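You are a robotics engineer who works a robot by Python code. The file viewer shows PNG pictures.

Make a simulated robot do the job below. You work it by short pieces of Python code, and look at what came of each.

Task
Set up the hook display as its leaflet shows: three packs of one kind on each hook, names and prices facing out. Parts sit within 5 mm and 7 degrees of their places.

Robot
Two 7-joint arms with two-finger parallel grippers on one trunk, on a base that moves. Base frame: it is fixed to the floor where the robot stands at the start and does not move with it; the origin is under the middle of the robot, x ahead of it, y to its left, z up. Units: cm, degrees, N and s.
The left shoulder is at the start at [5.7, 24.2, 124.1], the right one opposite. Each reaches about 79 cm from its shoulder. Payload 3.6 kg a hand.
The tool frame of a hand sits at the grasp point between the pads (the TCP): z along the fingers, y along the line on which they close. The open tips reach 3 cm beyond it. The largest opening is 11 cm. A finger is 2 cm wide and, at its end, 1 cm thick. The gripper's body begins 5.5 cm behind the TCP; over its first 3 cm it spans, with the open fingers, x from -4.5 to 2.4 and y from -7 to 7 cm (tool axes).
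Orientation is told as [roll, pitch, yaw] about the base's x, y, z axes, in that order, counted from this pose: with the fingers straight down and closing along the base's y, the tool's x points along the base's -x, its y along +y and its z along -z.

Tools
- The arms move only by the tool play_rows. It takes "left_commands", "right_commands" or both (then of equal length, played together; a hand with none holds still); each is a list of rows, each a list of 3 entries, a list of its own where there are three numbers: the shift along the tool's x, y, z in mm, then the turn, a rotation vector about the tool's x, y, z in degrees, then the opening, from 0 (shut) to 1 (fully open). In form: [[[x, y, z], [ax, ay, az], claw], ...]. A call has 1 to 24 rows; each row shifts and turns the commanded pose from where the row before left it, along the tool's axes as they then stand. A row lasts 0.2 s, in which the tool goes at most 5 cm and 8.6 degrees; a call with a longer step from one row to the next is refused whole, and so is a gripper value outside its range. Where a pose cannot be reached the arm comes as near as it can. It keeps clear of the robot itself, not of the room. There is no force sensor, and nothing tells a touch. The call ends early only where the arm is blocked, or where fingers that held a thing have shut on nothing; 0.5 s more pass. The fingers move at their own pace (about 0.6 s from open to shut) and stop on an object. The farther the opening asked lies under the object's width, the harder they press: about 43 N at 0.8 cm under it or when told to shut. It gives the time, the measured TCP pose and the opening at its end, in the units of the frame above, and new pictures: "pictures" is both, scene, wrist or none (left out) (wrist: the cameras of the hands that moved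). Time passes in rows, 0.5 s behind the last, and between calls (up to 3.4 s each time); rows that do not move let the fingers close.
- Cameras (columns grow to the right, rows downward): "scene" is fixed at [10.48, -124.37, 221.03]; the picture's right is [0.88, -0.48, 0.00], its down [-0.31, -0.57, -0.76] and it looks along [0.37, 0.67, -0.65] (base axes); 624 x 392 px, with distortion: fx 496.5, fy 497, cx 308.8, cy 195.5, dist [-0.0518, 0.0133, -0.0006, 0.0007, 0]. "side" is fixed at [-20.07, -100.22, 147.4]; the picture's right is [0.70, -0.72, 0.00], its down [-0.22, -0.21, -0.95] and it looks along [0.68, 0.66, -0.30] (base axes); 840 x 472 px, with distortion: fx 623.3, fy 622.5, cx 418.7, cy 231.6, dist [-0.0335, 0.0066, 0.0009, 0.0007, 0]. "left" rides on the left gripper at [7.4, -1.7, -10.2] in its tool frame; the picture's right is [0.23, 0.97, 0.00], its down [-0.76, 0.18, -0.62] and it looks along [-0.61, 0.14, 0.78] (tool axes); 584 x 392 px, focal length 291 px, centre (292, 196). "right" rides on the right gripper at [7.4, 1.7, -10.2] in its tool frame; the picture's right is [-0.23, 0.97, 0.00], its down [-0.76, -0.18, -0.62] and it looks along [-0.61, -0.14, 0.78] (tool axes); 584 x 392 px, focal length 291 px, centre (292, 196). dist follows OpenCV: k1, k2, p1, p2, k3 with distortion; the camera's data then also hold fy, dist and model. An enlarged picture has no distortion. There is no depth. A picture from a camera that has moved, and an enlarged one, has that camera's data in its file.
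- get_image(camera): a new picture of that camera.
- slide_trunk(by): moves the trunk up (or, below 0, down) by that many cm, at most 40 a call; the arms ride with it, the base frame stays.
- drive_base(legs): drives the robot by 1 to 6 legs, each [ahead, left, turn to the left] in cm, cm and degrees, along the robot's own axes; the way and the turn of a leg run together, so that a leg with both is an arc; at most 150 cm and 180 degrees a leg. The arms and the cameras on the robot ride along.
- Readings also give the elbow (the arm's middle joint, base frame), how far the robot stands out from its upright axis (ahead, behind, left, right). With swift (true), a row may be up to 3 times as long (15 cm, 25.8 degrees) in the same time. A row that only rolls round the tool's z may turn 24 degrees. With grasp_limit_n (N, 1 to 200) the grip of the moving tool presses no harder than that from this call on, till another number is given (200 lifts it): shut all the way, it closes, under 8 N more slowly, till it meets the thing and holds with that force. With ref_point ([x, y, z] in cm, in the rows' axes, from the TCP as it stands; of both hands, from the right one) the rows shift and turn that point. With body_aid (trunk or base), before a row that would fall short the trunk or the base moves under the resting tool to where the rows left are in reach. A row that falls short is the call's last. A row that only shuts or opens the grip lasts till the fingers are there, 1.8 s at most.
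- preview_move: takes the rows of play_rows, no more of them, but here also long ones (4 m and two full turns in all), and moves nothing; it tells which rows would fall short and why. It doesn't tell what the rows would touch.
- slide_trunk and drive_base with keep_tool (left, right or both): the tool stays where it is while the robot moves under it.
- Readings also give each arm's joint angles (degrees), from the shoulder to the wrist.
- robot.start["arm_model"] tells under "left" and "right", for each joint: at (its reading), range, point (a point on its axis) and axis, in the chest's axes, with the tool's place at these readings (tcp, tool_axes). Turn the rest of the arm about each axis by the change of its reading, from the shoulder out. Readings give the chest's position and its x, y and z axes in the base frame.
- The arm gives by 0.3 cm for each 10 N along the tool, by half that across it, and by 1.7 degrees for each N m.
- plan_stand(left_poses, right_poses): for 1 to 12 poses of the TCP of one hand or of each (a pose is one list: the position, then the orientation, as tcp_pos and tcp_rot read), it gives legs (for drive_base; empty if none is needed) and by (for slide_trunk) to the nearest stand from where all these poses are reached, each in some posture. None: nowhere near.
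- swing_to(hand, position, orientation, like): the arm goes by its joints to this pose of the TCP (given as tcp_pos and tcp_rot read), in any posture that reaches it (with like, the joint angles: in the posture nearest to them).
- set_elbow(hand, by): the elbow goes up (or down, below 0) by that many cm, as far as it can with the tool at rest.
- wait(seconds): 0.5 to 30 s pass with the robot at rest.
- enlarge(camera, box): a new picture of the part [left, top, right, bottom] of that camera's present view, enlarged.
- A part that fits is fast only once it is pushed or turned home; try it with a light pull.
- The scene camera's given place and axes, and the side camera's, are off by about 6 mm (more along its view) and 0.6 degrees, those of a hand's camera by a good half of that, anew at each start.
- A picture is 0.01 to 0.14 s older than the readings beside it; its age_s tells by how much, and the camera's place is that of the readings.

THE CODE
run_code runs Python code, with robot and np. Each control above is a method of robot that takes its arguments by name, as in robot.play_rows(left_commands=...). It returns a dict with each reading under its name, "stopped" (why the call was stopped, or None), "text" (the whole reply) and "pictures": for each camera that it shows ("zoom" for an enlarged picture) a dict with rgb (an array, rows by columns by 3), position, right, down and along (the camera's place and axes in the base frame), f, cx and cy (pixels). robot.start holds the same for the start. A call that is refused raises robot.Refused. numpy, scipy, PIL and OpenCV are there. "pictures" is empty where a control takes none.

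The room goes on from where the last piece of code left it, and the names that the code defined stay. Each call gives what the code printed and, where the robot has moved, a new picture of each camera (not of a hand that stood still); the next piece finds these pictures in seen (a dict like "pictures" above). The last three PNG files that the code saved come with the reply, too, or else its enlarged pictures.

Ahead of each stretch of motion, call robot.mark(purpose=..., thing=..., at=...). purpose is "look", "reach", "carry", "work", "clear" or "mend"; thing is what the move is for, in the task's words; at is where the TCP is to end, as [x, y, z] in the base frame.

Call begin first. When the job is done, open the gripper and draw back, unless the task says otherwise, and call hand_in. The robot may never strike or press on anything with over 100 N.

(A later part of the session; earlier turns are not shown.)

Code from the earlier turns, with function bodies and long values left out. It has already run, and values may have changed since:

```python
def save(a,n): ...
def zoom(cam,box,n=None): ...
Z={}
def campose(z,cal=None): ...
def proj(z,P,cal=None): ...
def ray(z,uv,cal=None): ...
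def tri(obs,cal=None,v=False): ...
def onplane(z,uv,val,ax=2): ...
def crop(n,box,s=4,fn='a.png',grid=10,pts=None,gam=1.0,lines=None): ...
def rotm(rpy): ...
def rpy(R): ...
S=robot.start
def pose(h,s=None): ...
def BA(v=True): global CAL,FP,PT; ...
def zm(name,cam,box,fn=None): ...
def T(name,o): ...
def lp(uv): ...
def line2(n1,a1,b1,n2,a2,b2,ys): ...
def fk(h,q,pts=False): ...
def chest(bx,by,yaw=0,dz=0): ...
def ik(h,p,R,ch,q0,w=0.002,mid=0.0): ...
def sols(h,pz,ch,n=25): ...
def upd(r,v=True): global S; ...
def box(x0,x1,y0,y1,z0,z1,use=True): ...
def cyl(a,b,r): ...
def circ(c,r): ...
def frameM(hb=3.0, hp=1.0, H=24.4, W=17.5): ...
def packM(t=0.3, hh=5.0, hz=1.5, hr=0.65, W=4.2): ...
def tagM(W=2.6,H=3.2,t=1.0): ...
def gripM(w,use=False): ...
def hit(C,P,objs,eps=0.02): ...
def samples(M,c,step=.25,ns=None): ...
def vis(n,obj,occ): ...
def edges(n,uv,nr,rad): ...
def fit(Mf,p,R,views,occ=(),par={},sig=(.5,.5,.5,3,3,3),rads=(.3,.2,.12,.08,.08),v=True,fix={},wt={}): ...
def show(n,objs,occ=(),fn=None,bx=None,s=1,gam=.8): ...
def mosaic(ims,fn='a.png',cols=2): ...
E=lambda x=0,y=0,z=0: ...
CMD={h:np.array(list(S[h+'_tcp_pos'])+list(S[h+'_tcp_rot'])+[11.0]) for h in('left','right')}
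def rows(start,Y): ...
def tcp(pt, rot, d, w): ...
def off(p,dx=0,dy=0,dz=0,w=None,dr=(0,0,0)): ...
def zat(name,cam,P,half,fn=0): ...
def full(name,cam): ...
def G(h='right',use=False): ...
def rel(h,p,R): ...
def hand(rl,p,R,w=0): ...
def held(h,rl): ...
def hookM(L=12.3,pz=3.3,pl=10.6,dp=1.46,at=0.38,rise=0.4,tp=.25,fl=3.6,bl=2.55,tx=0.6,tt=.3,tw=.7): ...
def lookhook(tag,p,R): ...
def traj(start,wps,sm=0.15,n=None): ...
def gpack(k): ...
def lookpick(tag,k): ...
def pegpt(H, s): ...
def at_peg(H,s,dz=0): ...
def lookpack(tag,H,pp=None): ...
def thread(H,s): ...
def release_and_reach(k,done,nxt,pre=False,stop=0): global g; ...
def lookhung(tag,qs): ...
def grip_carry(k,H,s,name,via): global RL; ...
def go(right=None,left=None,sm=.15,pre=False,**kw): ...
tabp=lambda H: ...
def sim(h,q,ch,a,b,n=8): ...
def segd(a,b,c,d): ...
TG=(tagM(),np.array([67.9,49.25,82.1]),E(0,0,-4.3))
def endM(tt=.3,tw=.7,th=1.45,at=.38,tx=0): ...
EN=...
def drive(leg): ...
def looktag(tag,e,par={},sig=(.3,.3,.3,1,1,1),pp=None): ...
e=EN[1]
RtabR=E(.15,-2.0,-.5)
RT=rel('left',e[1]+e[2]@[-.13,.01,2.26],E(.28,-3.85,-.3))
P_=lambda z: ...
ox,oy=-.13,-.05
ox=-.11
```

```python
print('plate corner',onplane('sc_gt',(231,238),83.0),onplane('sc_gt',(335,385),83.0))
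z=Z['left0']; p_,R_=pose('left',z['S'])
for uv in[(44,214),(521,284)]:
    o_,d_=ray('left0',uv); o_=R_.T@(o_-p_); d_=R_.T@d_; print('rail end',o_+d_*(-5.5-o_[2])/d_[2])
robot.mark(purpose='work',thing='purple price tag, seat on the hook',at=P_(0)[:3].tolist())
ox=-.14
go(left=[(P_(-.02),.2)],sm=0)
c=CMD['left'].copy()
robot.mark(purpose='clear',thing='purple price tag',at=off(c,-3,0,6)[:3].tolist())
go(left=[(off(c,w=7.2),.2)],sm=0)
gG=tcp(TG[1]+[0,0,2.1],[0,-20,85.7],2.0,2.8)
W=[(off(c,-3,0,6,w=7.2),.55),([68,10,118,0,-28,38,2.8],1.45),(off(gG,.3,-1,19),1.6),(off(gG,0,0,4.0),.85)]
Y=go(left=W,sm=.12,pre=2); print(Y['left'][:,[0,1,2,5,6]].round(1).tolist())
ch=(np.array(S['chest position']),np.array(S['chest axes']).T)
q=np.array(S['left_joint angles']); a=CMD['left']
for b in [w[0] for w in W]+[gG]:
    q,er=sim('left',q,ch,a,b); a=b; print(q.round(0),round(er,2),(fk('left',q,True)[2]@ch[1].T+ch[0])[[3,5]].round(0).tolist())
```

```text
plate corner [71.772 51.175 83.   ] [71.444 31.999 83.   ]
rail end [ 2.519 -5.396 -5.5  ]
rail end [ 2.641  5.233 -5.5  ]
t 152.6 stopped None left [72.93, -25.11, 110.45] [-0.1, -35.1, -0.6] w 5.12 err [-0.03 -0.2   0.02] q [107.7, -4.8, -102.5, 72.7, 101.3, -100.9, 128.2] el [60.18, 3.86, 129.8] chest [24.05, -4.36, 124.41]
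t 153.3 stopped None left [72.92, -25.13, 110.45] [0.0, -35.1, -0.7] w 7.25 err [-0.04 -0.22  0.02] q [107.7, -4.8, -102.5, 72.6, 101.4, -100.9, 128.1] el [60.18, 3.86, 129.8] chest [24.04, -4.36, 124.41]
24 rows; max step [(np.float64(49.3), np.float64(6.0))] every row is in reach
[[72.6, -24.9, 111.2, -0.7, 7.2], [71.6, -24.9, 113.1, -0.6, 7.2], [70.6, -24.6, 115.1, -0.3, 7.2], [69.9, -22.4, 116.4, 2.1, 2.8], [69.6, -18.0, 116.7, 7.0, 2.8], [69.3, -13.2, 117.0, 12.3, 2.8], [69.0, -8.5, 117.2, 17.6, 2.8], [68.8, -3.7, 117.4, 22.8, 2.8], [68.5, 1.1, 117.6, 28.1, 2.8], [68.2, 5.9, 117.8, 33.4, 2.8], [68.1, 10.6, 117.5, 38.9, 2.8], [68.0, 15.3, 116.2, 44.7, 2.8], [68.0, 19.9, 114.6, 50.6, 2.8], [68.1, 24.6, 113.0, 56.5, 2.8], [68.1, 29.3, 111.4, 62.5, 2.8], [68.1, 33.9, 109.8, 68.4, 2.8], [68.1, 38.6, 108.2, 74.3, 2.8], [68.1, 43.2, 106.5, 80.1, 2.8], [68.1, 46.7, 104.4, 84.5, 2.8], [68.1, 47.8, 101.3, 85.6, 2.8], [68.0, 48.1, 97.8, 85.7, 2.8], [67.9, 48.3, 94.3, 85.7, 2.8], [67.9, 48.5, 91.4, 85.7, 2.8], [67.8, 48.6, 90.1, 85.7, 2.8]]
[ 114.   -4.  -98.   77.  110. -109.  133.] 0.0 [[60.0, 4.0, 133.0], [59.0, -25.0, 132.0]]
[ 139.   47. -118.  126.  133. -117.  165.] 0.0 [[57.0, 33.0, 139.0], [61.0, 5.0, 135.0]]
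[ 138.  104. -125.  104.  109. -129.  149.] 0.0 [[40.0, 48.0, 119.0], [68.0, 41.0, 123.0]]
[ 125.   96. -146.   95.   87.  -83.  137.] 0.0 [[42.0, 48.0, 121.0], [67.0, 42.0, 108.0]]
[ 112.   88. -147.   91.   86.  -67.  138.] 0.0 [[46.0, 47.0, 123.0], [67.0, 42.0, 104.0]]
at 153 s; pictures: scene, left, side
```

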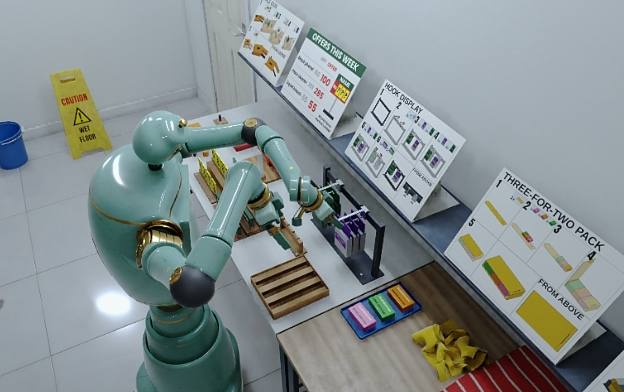

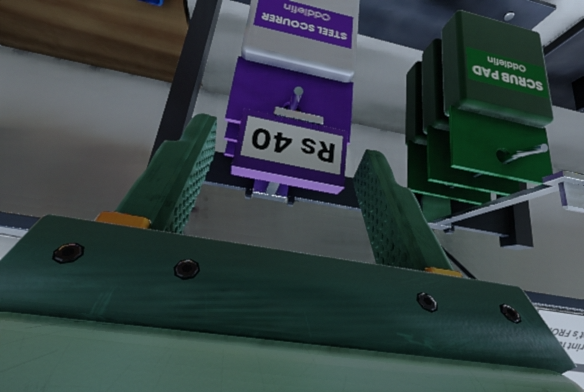

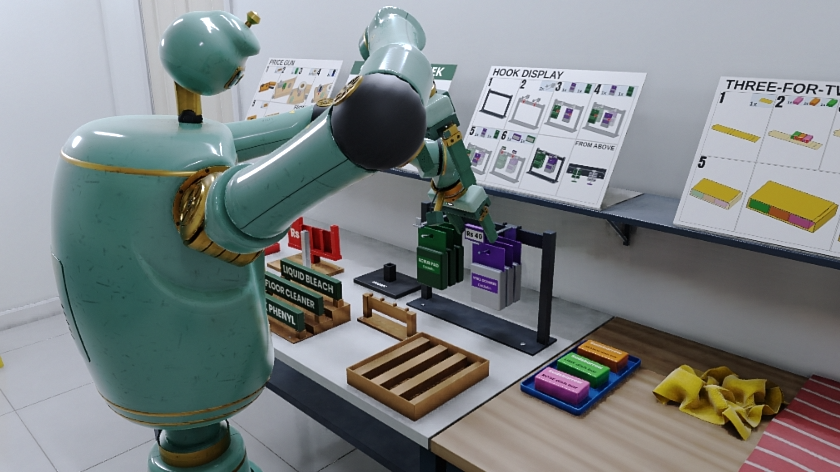

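```python
W=[(off(c,-3,0,6,w=7.2),.55),([69,10,117,0,-28,24,7.2],1.45),(off(gG,.3,-1,19),1.6),(off(gG,0,0,4.0),.85)]
Y=go(left=W,sm=.12,pre=True)['left']
print(robot.preview_move(left_commands=rows(CMD['left'],np.vstack([Y[1:],gG])))['text'])
robot.mark(purpose='reach',thing='green price tag',at=gG[:3].tolist())
go(left=W,sm=.12)
zm('l57','left',[150,0,450,202],0); zat('b57','scene',TG[1]+[0,0,4],7)
t57=fit(tagM,TG[1],TG[2],['l57'],occ=[G('left')],sig=(.3,.3,.1,.02,.02,.5),rads=(.5,.3,.2,.12,.08))
f57=fit(lambda:gripM(S['left_width'],True),*pose('left'),['l57'],sig=(.2,.2,.2,.05,.05,.05))
zat('a57p','side',e[1]+[0,0,1],4); zat('b57p','scene',e[1]+[0,0,1],5)
TPf=fit(tagM,e[1],RtabR,['a57p','b57p'],occ=[e],sig=(.2,.2,.2,2,2,2))
mosaic([show('l57',[t57,f57]),show('b57',[TG,G('left',True)]),show('a57p',[TPf]),show('b57p',[TPf])])
```

```text
24 rows; max step [(np.float64(48.9), np.float64(7.7))] every row is in reach
every row is in reach
t 158.5 stopped None left [67.82, 48.38, 90.34] [0.1, -20.3, 85.7] w 2.74 err [-0.03 -0.19  0.26] q [99.4, 94.5, -123.2, 96.4, 87.9, -80.3, 138.4] el [42.9, 48.0, 122.44] chest [24.05, -4.31, 124.43]
p [67.78 49.5  81.86] rot [ 0.   -0.   -4.05] {} [('l57', 106, 0.35)]
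p [67.62 48.27 90.33] rot [179.9   20.3  -94.28] {} [('l57', 55, 0.65)]
p [ 74.07 -25.09 106.97] rot [ 0.03 -1.77 -0.75] {} [('a57p', 96, 0.53), ('b57p', 101, 0.34)]
at 158 s; pictures: scene, left, side, a.png
```

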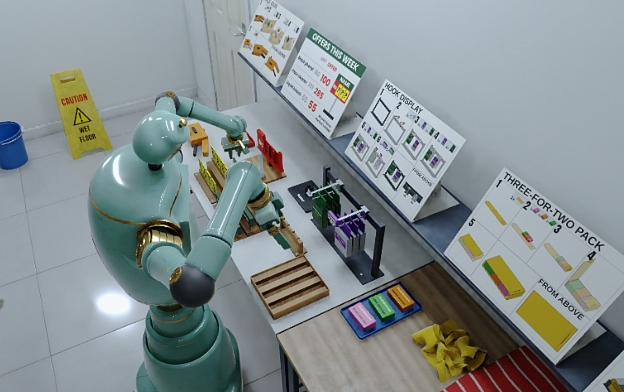

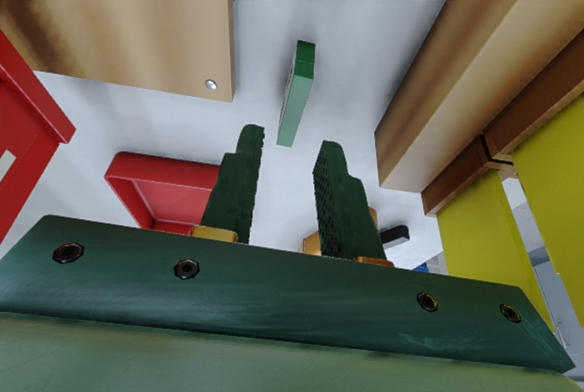

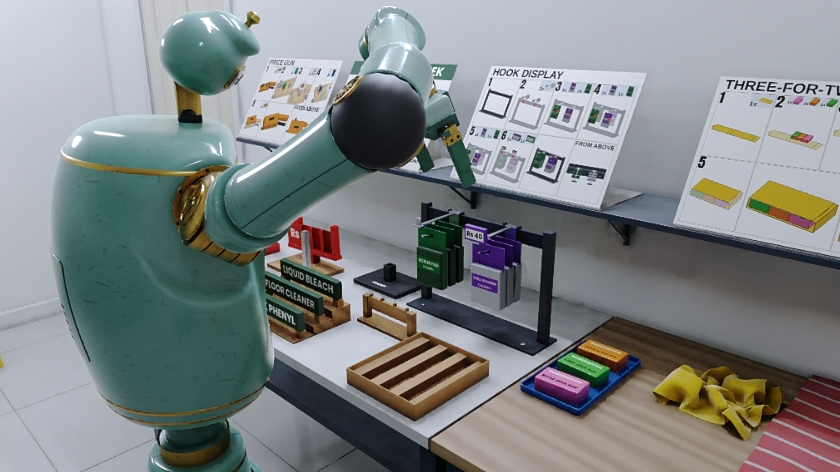

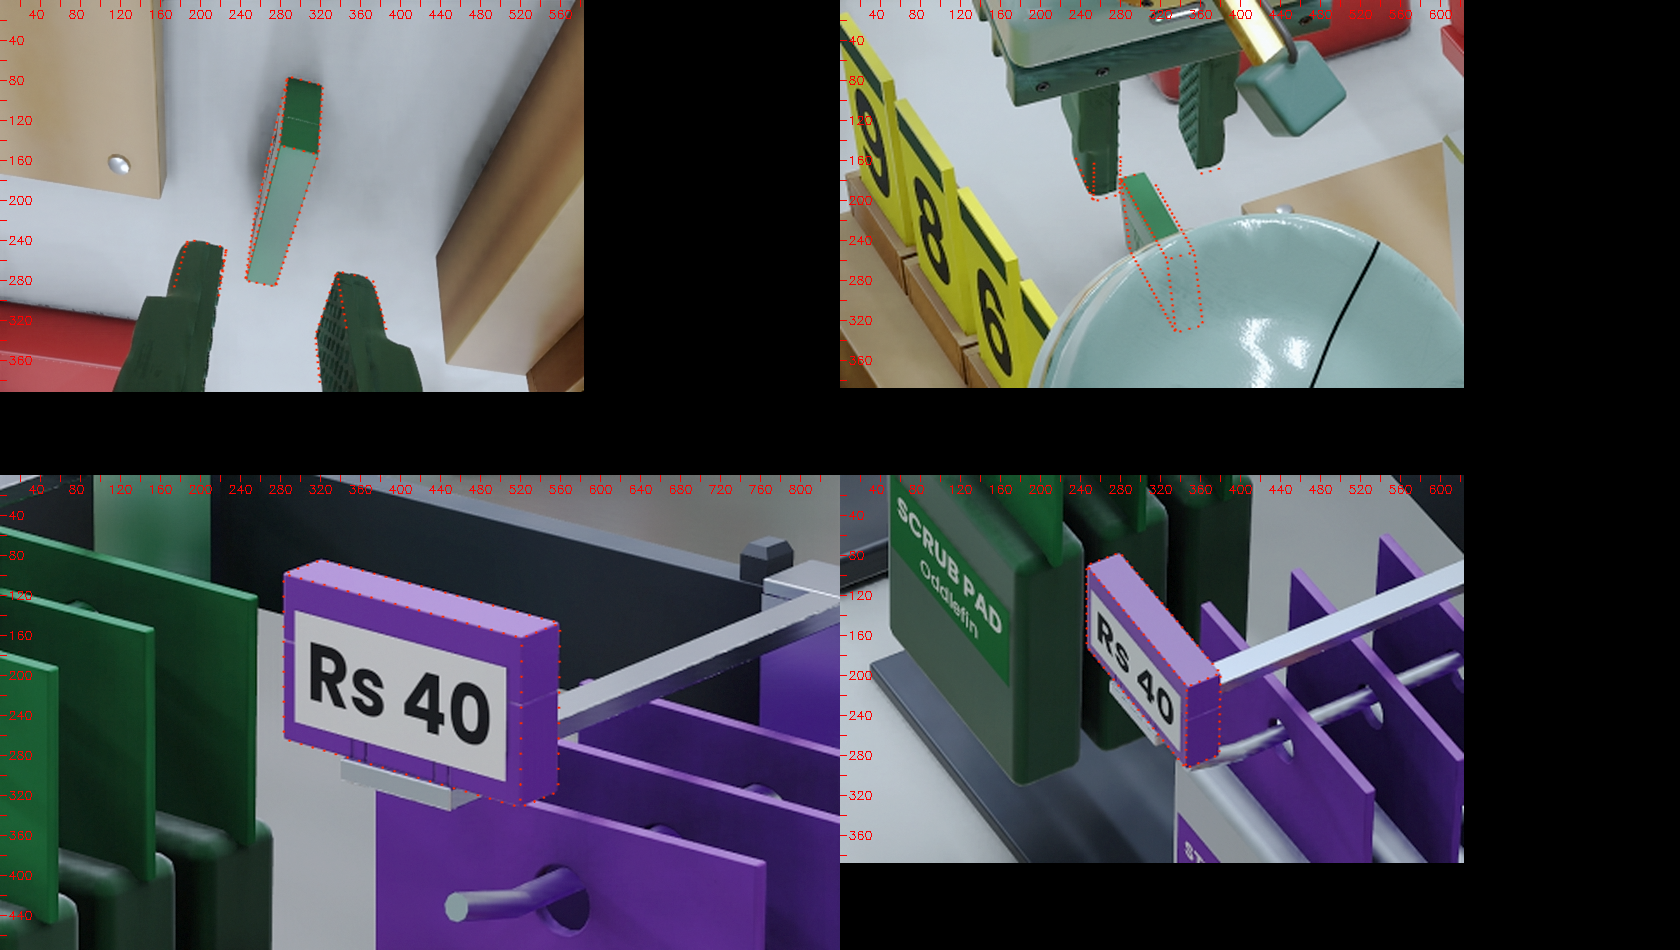

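```python
d=(t57[1]-f57[1])-(TG[1]-CMD['left'][:3]); print(d)
pG=TG[1]+d*[.9,.8,.6]
gG=tcp(pG+[0,0,2.05],[0,-19.8,85.9],2.0,2.8)
go(left=[(gG,.7)],sm=.1)
go(left=[(off(gG,w=0),.2)],sm=0,grasp_limit_n=25)
zm('l58','left',[150,30,450,232],0)
t58=fit(tagM,t57[1],t57[2],['l58'],occ=[G('left')],sig=(.3,.3,.1,.05,.05,.5),rads=(.3,.2,.12,.08))
show('l58',[t58,G('left',True)],fn='a.png',s=2)
```

```text
[ 0.109  0.549 -0.5  ]
t 159.9 stopped None left [68.0, 48.92, 85.89] [0.3, -19.8, 85.8] w 2.74 err [ 0.05 -0.09  0.16] q [93.7, 88.5, -127.5, 89.7, 86.1, -68.1, 137.0] el [45.82, 46.56, 122.05] chest [24.05, -4.31, 124.43]
t 161.0 stopped None left [68.11, 48.84, 86.11] [-0.1, -19.9, 86.0] w 0.97 err [ 0.16 -0.17  0.38] q [93.7, 88.8, -127.3, 89.8, 85.9, -67.9, 136.8] el [45.5, 46.8, 122.4] chest [24.04, -4.31, 124.43]
p [67.67 49.61 81.95] rot [-0.   -0.01 -2.37] {} [('l58', 63, 0.6)]
at 161 s; pictures: scene, left, side, a.png
```

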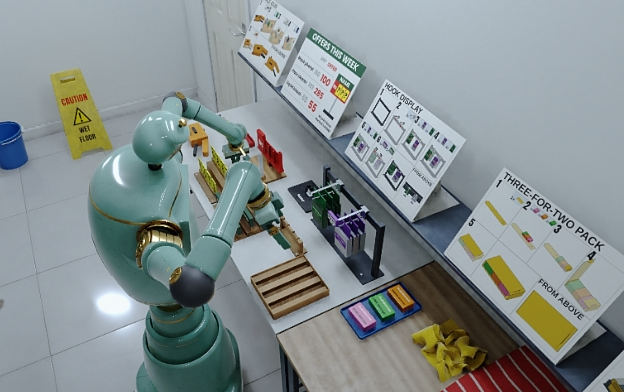

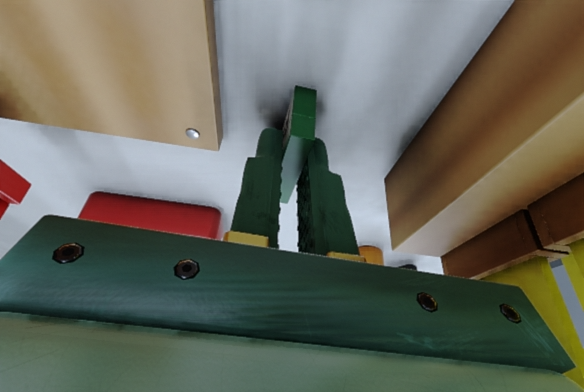

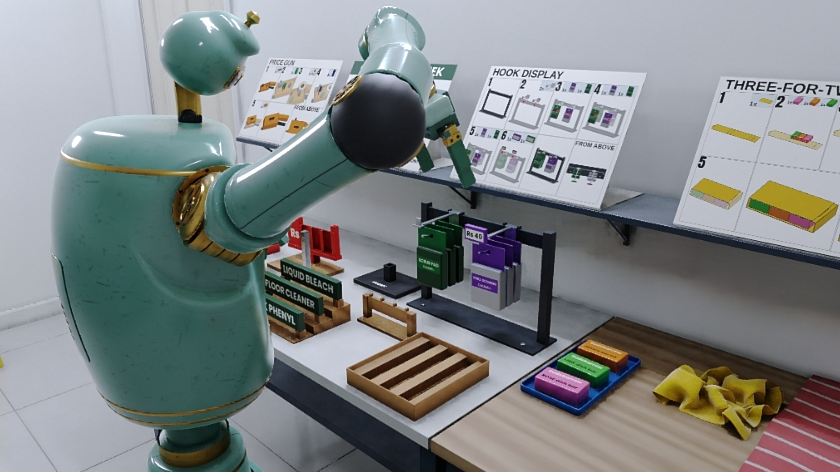

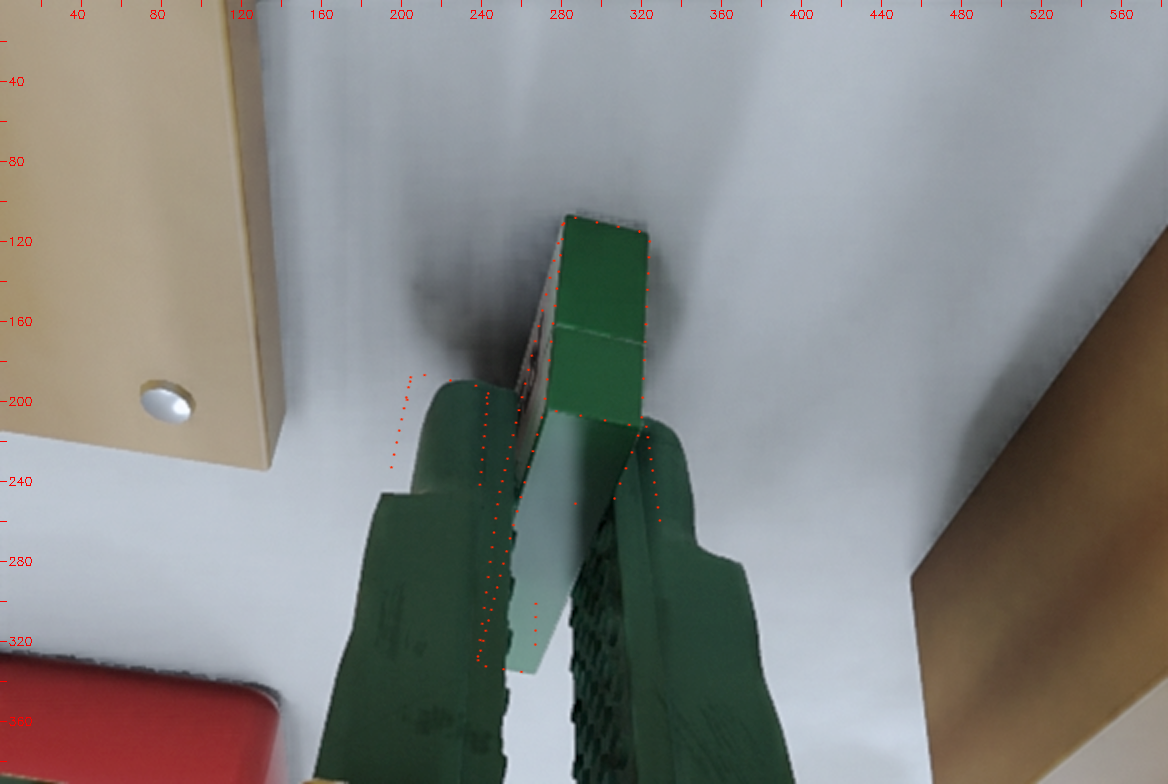

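```python
RT=rel('left',pG+[0,0,-.2],E(0,0,175.9)); RT[0][1]=0; print(RT[0])
e=EN[0]; RtabL=E(.35,-1.8,-.35)
W1=[(hand(RT,pG+[0,0,2.5],E(0,0,175.9)),.4),(hand(RT,pG+[0,-.5,16],E(0,0,175.9)),.8),(hand(RT,[68.8,41,104],E(0,0,148)),.75)]
W2=[(hand(RT,[72,12,111],E(0,0,65)),2.05),(hand(RT,e[1]+[-.2,.4,5.0],RtabL),1.65),(hand(RT,e[1]+RtabL@[0,0,2.4],RtabL),.6)]
Y1=traj(CMD['left'],W1,.1); Y2=traj(Y1[-1],W2,.1); YY=np.vstack([Y1,Y2])[::-2][::-1]
tx=robot.preview_move(left_commands=rows(CMD['left'],YY))['text']; print(len(Y1),len(Y2),tx); assert 'every row' in tx
robot.mark(purpose='carry',thing='green price tag',at=hand(RT,e[1],RtabL)[:3].tolist())
go(left=W1,sm=.1); go(left=W2,sm=.1,pre=True); go(left=W2,sm=.1)
t,e1=looktag('59',e)
```

```text
[0.762 0.    4.117]
12 23 every row is in reach
t 163.8 stopped None left [68.6, 40.24, 108.34] [0.0, -20.1, 57.9] w 0.97 err [ 0.16 -0.19  0.21] q [102.4, 100.9, -91.6, 117.9, 110.5, -117.5, 130.3] el [39.85, 48.53, 123.86] chest [24.02, -4.31, 124.43]
23 rows; max step [(np.float64(28.2), np.float64(8.0))] every row is in reach
t 168.9 stopped None left [73.89, -8.43, 113.41] [1.9, -19.4, -91.0] w 0.97 err [-0.02 -0.23 -0.06] q [95.5, 34.6, -76.3, 93.1, 125.1, -101.5, 17.3] el [63.85, 24.41, 124.87] chest [24.05, -4.34, 124.44]
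Traceback (most recent call last):
  File "code84", line 10, in <module>
    t,e1=looktag('59',e)
         ~~~~~~~^^^^^^^^
  File "code68", line 13, in looktag
    zat('a'+tag,'side',c,4); zat('b'+tag,'scene',c,5); zm('l'+tag,'left',[150,10,450,212],0); zat('r'+tag,'right',c,5)
                                                                                              ~~~^^^^^^^^^^^^^^^^^^^^^
  File "code31", line 11, in zat
    return zm(name,cam,[max(0,uv[0]-k*a),max(0,uv[1]-k),min(w,uv[0]+k*a),min(h,uv[1]+k)],fn)
  File "code16", line 3, in zm
    r=robot.enlarge(camera=cam,box=[int(round(v)) for v in box]); z=dict(r['pictures']['zoom']); z['cam']=cam; z['S']={k:v for k,v in S.items() if k!='pictures'}; Z[name]=z
Refused: 599 is not a number from 0 to 584
at 169 s; pictures: scene, left, side, 437_zoom.png, 438_zoom.png, 439_zoom.png
```

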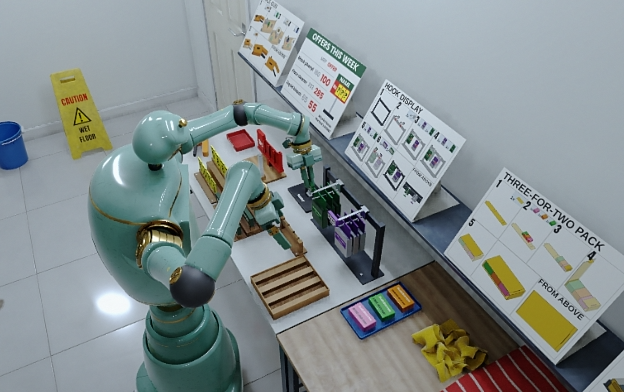

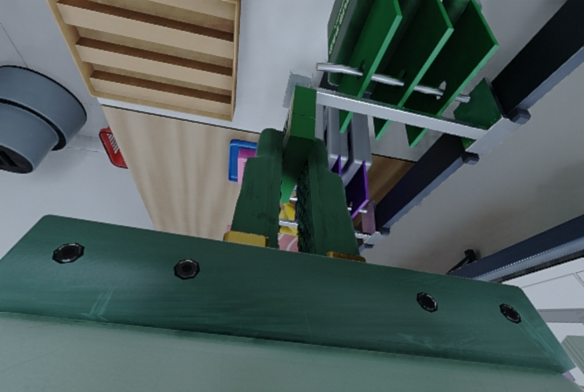

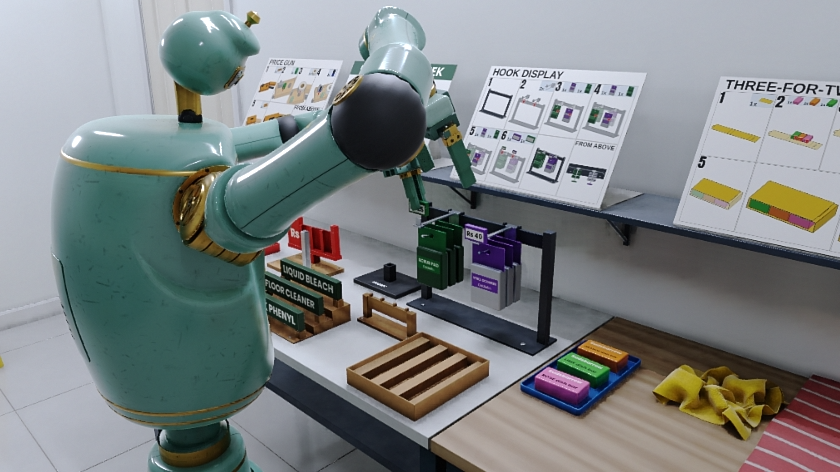

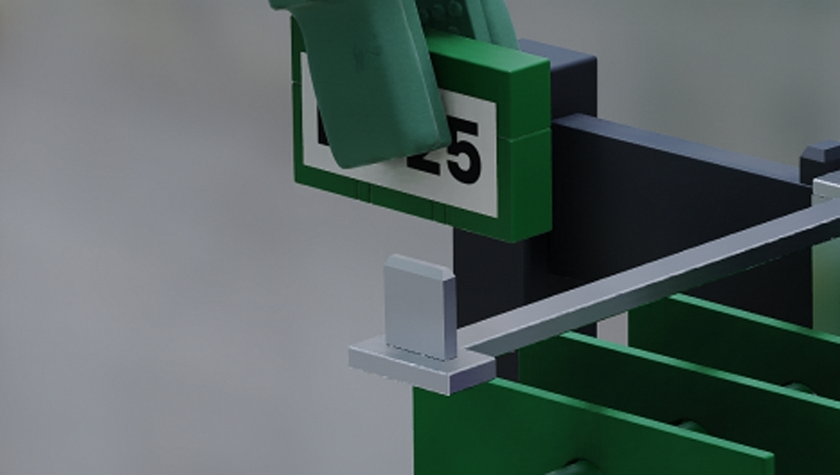

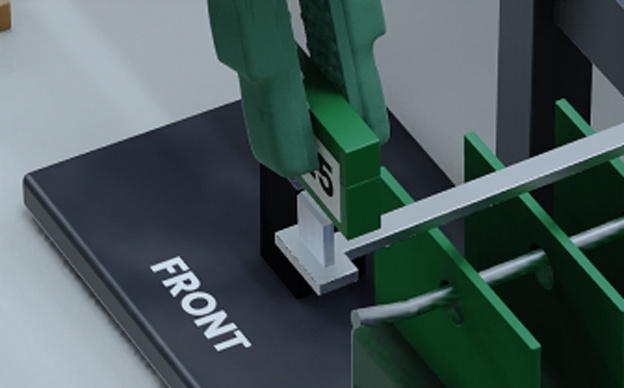

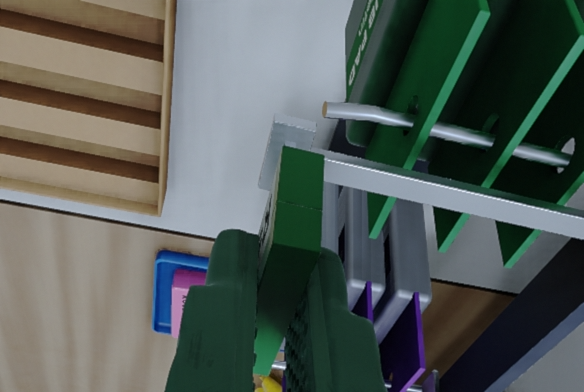

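```python
def looktag(tag,e,par={},sig=(.2,.2,.2,.5,.5,.5),pp=None,rads=(.3,.2,.12,.08)):
    p,R=pp or held('left',RT); c=e[1]+[0,0,2.3]
    zat('a'+tag,'side',c,3.8); zat('b'+tag,'scene',c,4.5); zm('l'+tag,'left',[215,50,375,200],0)
    oc=[G('left')]
    print('fixed tag',end=' '); t=fit(tagM,p,R,['a'+tag,'b'+tag],occ=oc+[e],sig=sig,par=par,rads=rads)
    print('fixed tab',end=' '); e1=fit(endM,e[1],e[2],['a'+tag,'b'+tag],occ=oc+[t],sig=(.05,.1,.1,.2,.3,.3),rads=(.15,.1,.06))
    print('  => fixed: tag in tab frame',(e1[2].T@(t[1]-e1[1])).round(2),'vs stored tab',(e[2].T@(t[1]-e[1])).round(2),'expected',(e[2].T@(p-e[1])).round(2))
    mosaic([show('a'+tag,[t,e1],oc),show('b'+tag,[t,e1],oc),show('l'+tag,[t,e1],oc)]); return t,e1
p,R=held('left',RT)
c1=T('bottom front right',{'a59':(513,243),'b59':(348,240)}); c2=T('top back right',{'a59':(550,58),'b59':(379,141)})
p=(c1+c2)/2-R@[0,-2.59,1.49]; print(p)
t,e1=looktag('60',e,pp=(p,R),rads=(.2,.12,.08))
```

```text
bottom front right [ 73.578 -11.523 109.528] {'a59': [0.1, 0.1], 'b59': [-0.1, -0.1]}
top back right [ 74.398 -11.616 112.576] {'a59': [0.9, 0.5], 'b59': [-0.6, -0.4]}
[ 74.05   -8.971 109.579]
fixed tag p [ 74.08  -8.9  109.57] rot [ 0.64 -1.6  -0.84] {} [('a60', 66, 0.28), ('b60', 53, 0.36)]
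fixed tab p [ 74.1   -8.85 106.95] rot [ 0.51 -1.85 -0.45] {} [('a60', 151, 0.49), ('b60', 146, 0.32)]
  => fixed: tag in tab frame [ 0.06 -0.03  2.62] vs stored tab [ 0.05 -0.04  2.64] expected [ 0.03 -0.1   2.65]
at 169 s; pictures: a.png
```

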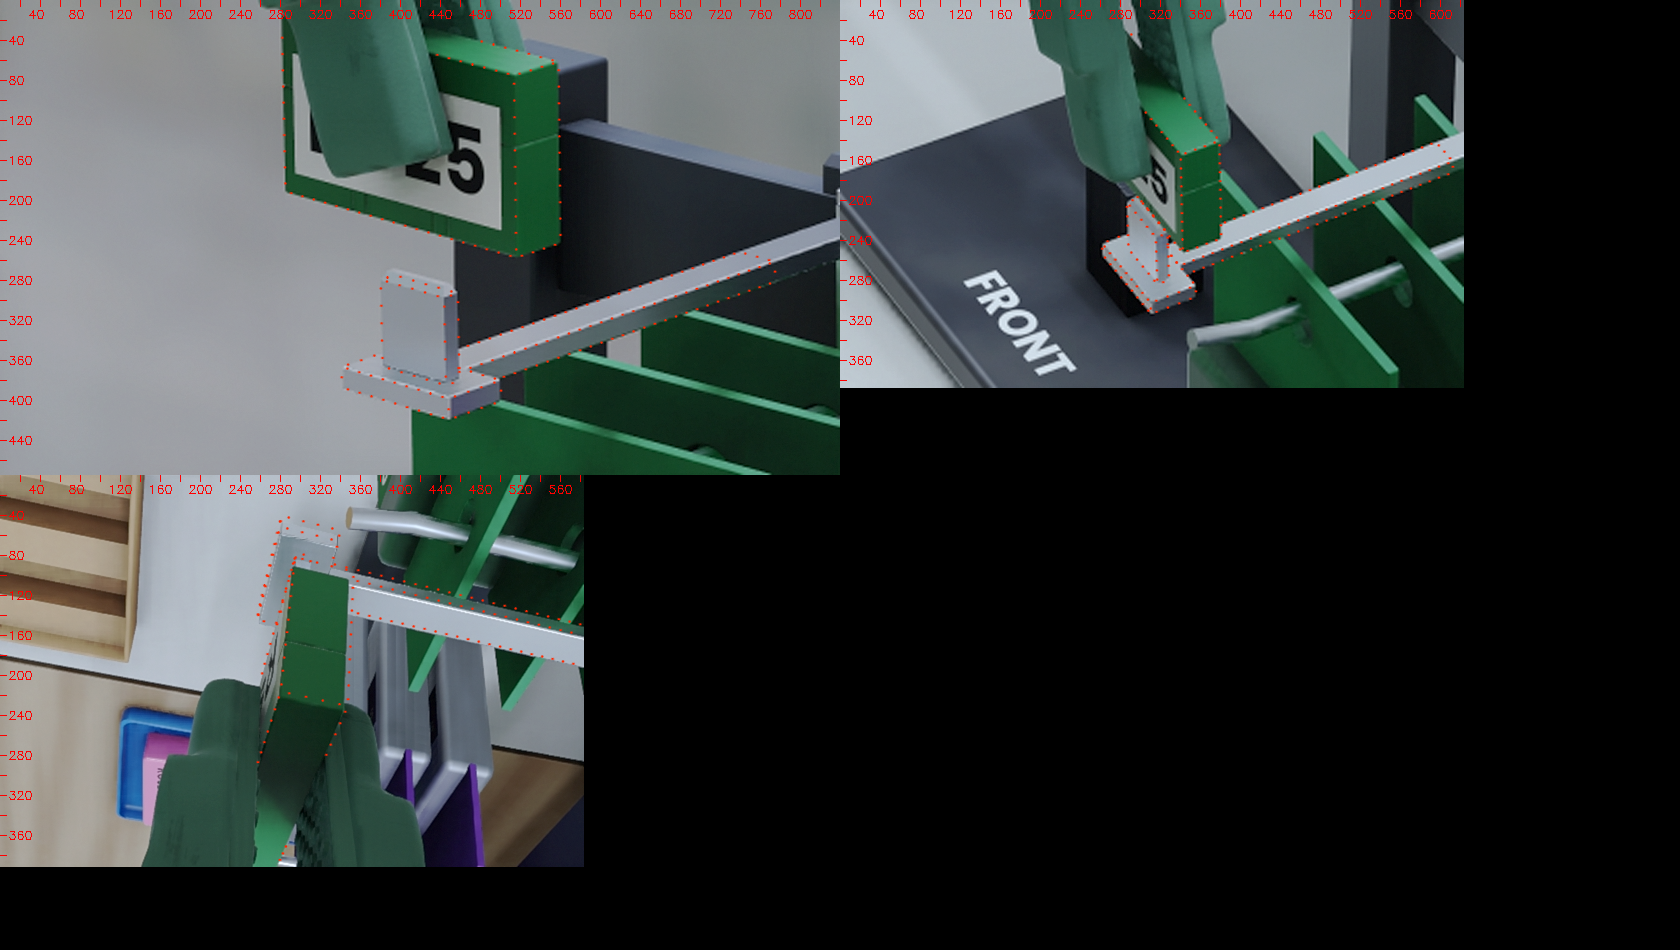

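```python
RT=rel('left',e[1]+e[2]@[.05,-.04,2.63],RtabL)
ox,oy=.02,-.02
P_=lambda z:hand(RT,e[1]+e[2]@[ox,oy,z],RtabL)
go(left=[(P_(1.75),.6)],sm=0)
t,e1=looktag('61',e)
```

```text
t 170.0 stopped None left [73.86, -8.3, 112.61] [1.9, -19.4, -90.9] w 0.97 err [-0.05 -0.12  0.02] q [94.4, 34.9, -76.3, 93.5, 123.9, -100.7, 16.8] el [63.75, 24.62, 124.14] chest [24.04, -4.35, 124.44]
fixed tag p [ 74.13  -8.79 108.67] rot [ 0.67 -1.68 -0.82] {} [('a61', 66, 0.27), ('b61', 54, 0.59)]
fixed tab p [ 74.1   -8.85 106.95] rot [ 0.53 -1.87 -0.47] {} [('a61', 145, 0.51), ('b61', 122, 0.33)]
  => fixed: tag in tab frame [0.08 0.07 1.72] vs stored tab [0.07 0.07 1.73] expected [ 0.02 -0.02  1.75]
at 170 s; pictures: scene, left, side, a.png
```

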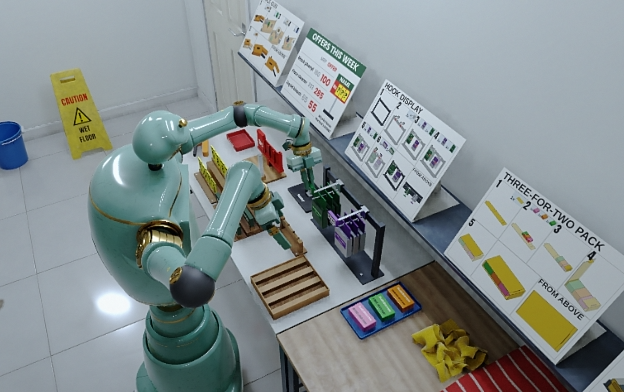

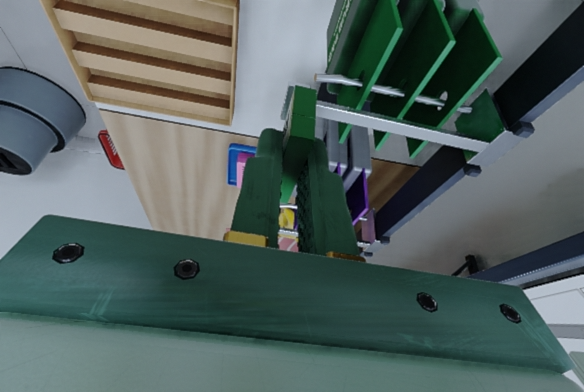

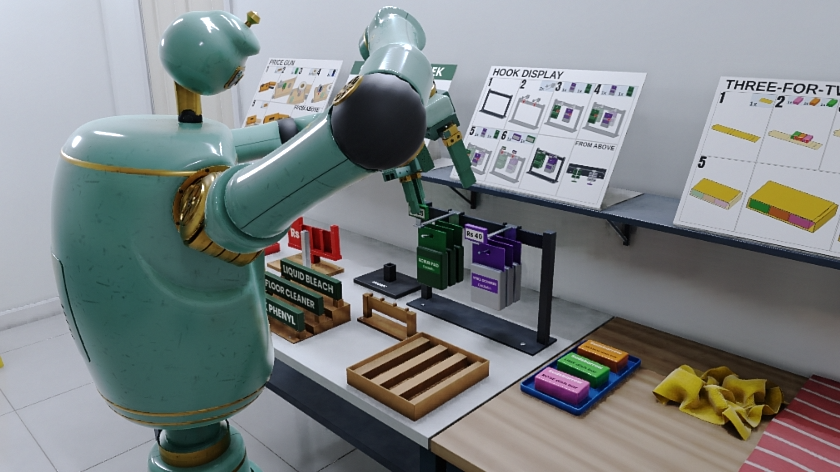

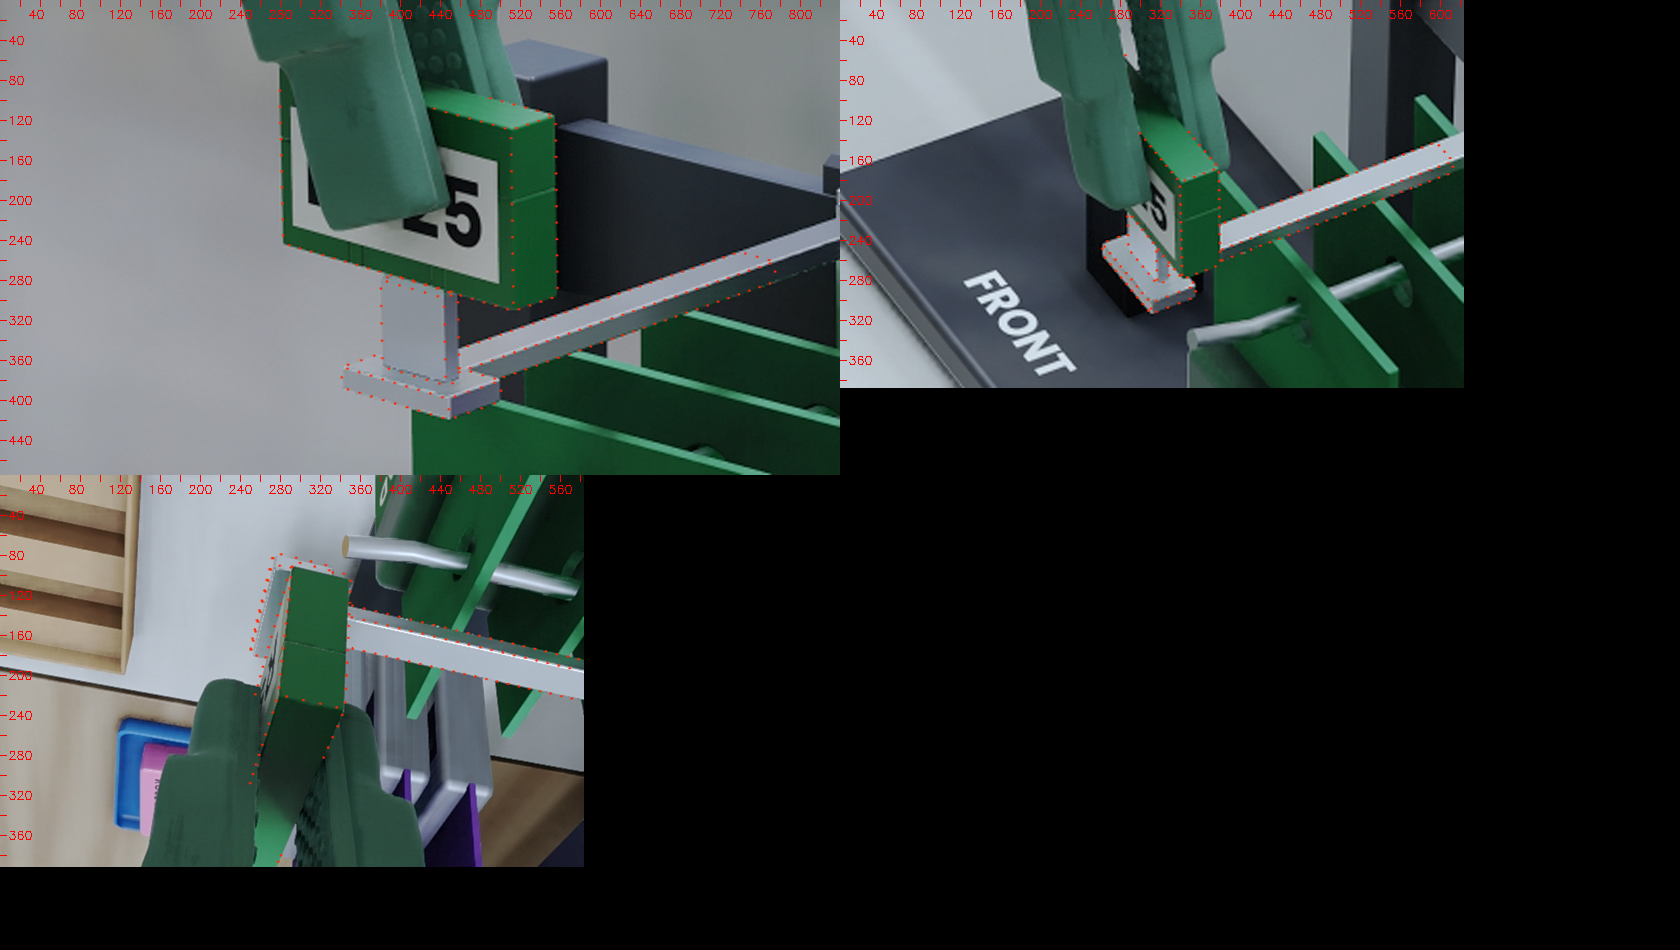

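```python
ox,oy=-.035,-.08
go(left=[(P_(1.68),.2),(P_(1.25),.4)],sm=0)
t,e1=looktag('62',e,pp=(e[1]+e[2]@[.02,0,1.28],RtabL))
```

```text
t 170.8 stopped None left [73.98, -8.38, 112.29] [1.8, -19.4, -91.0] w 0.97 err [ 0.11 -0.15  0.2 ] q [93.8, 34.9, -76.4, 93.6, 123.2, -100.2, 16.5] el [63.88, 24.67, 123.79] chest [24.05, -4.34, 124.44]
fixed tag p [ 74.11  -8.86 108.2 ] rot [ 0.63 -1.6  -0.78] {} [('a62', 66, 0.29), ('b62', 52, 0.47)]
fixed tab p [ 74.09  -8.86 106.95] rot [ 0.56 -1.79 -0.37] {} [('a62', 128, 0.48), ('b62', 114, 0.3)]
  => fixed: tag in tab frame [0.05 0.02 1.25] vs stored tab [ 0.04 -0.    1.27] expected [ 0.02 -0.    1.28]
at 171 s; pictures: scene, left, side, a.png
```

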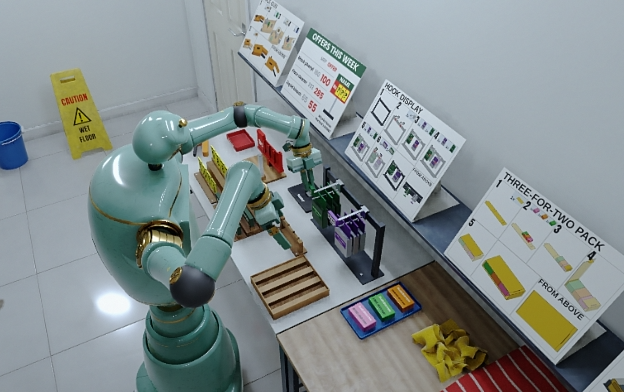

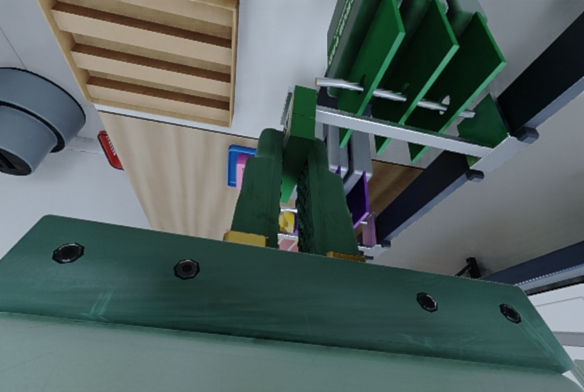

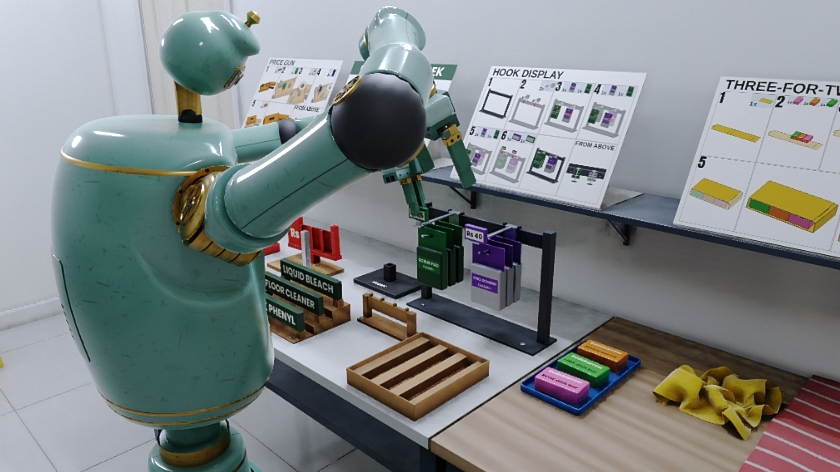

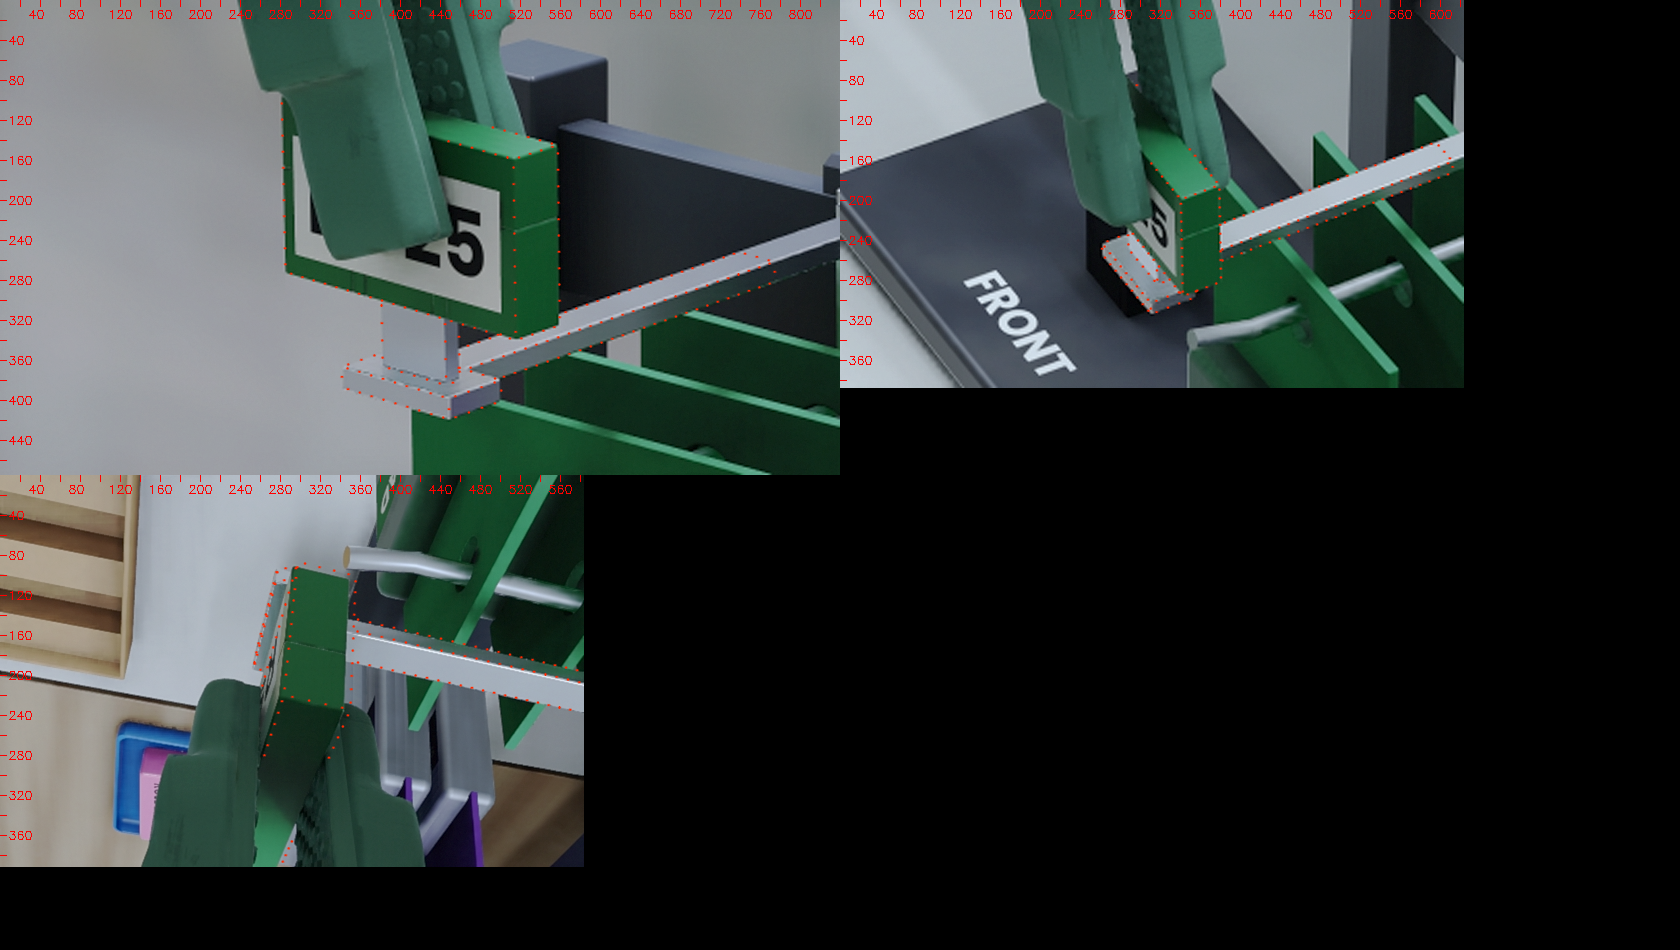

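```python
ox=-.05
robot.mark(purpose='work',thing='green price tag, press home on the hook',at=P_(-.2)[:3].tolist())
go(left=[(P_(-.2),.8)],sm=0)
t,e1=looktag('63',e,pp=(e[1]+e[2]@[.02,0,-.06],RtabL))
```

```text
t 171.9 stopped None left [73.94, -8.32, 110.78] [2.1, -19.6, -91.1] w 0.97 err [ 0.04 -0.1   0.14] q [92.1, 35.2, -76.4, 94.4, 121.0, -98.7, 16.0] el [63.69, 24.92, 123.3] chest [24.03, -4.33, 124.45]
fixed tag p [ 74.05  -8.87 106.87] rot [ 0.52 -1.63 -0.89] {} [('a63', 57, 0.27), ('b63', 46, 0.47)]
fixed tab p [ 74.08  -8.88 106.86] rot [ 0.64 -2.11 -0.1 ] {} [('a63', 85, 0.55), ('b63', 85, 0.31)]
  => fixed: tag in tab frame [-0.02  0.01  0.01] vs stored tab [-0.06 -0.03 -0.07] expected [ 0.02  0.   -0.06]
at 172 s; pictures: scene, left, side, a.png
```

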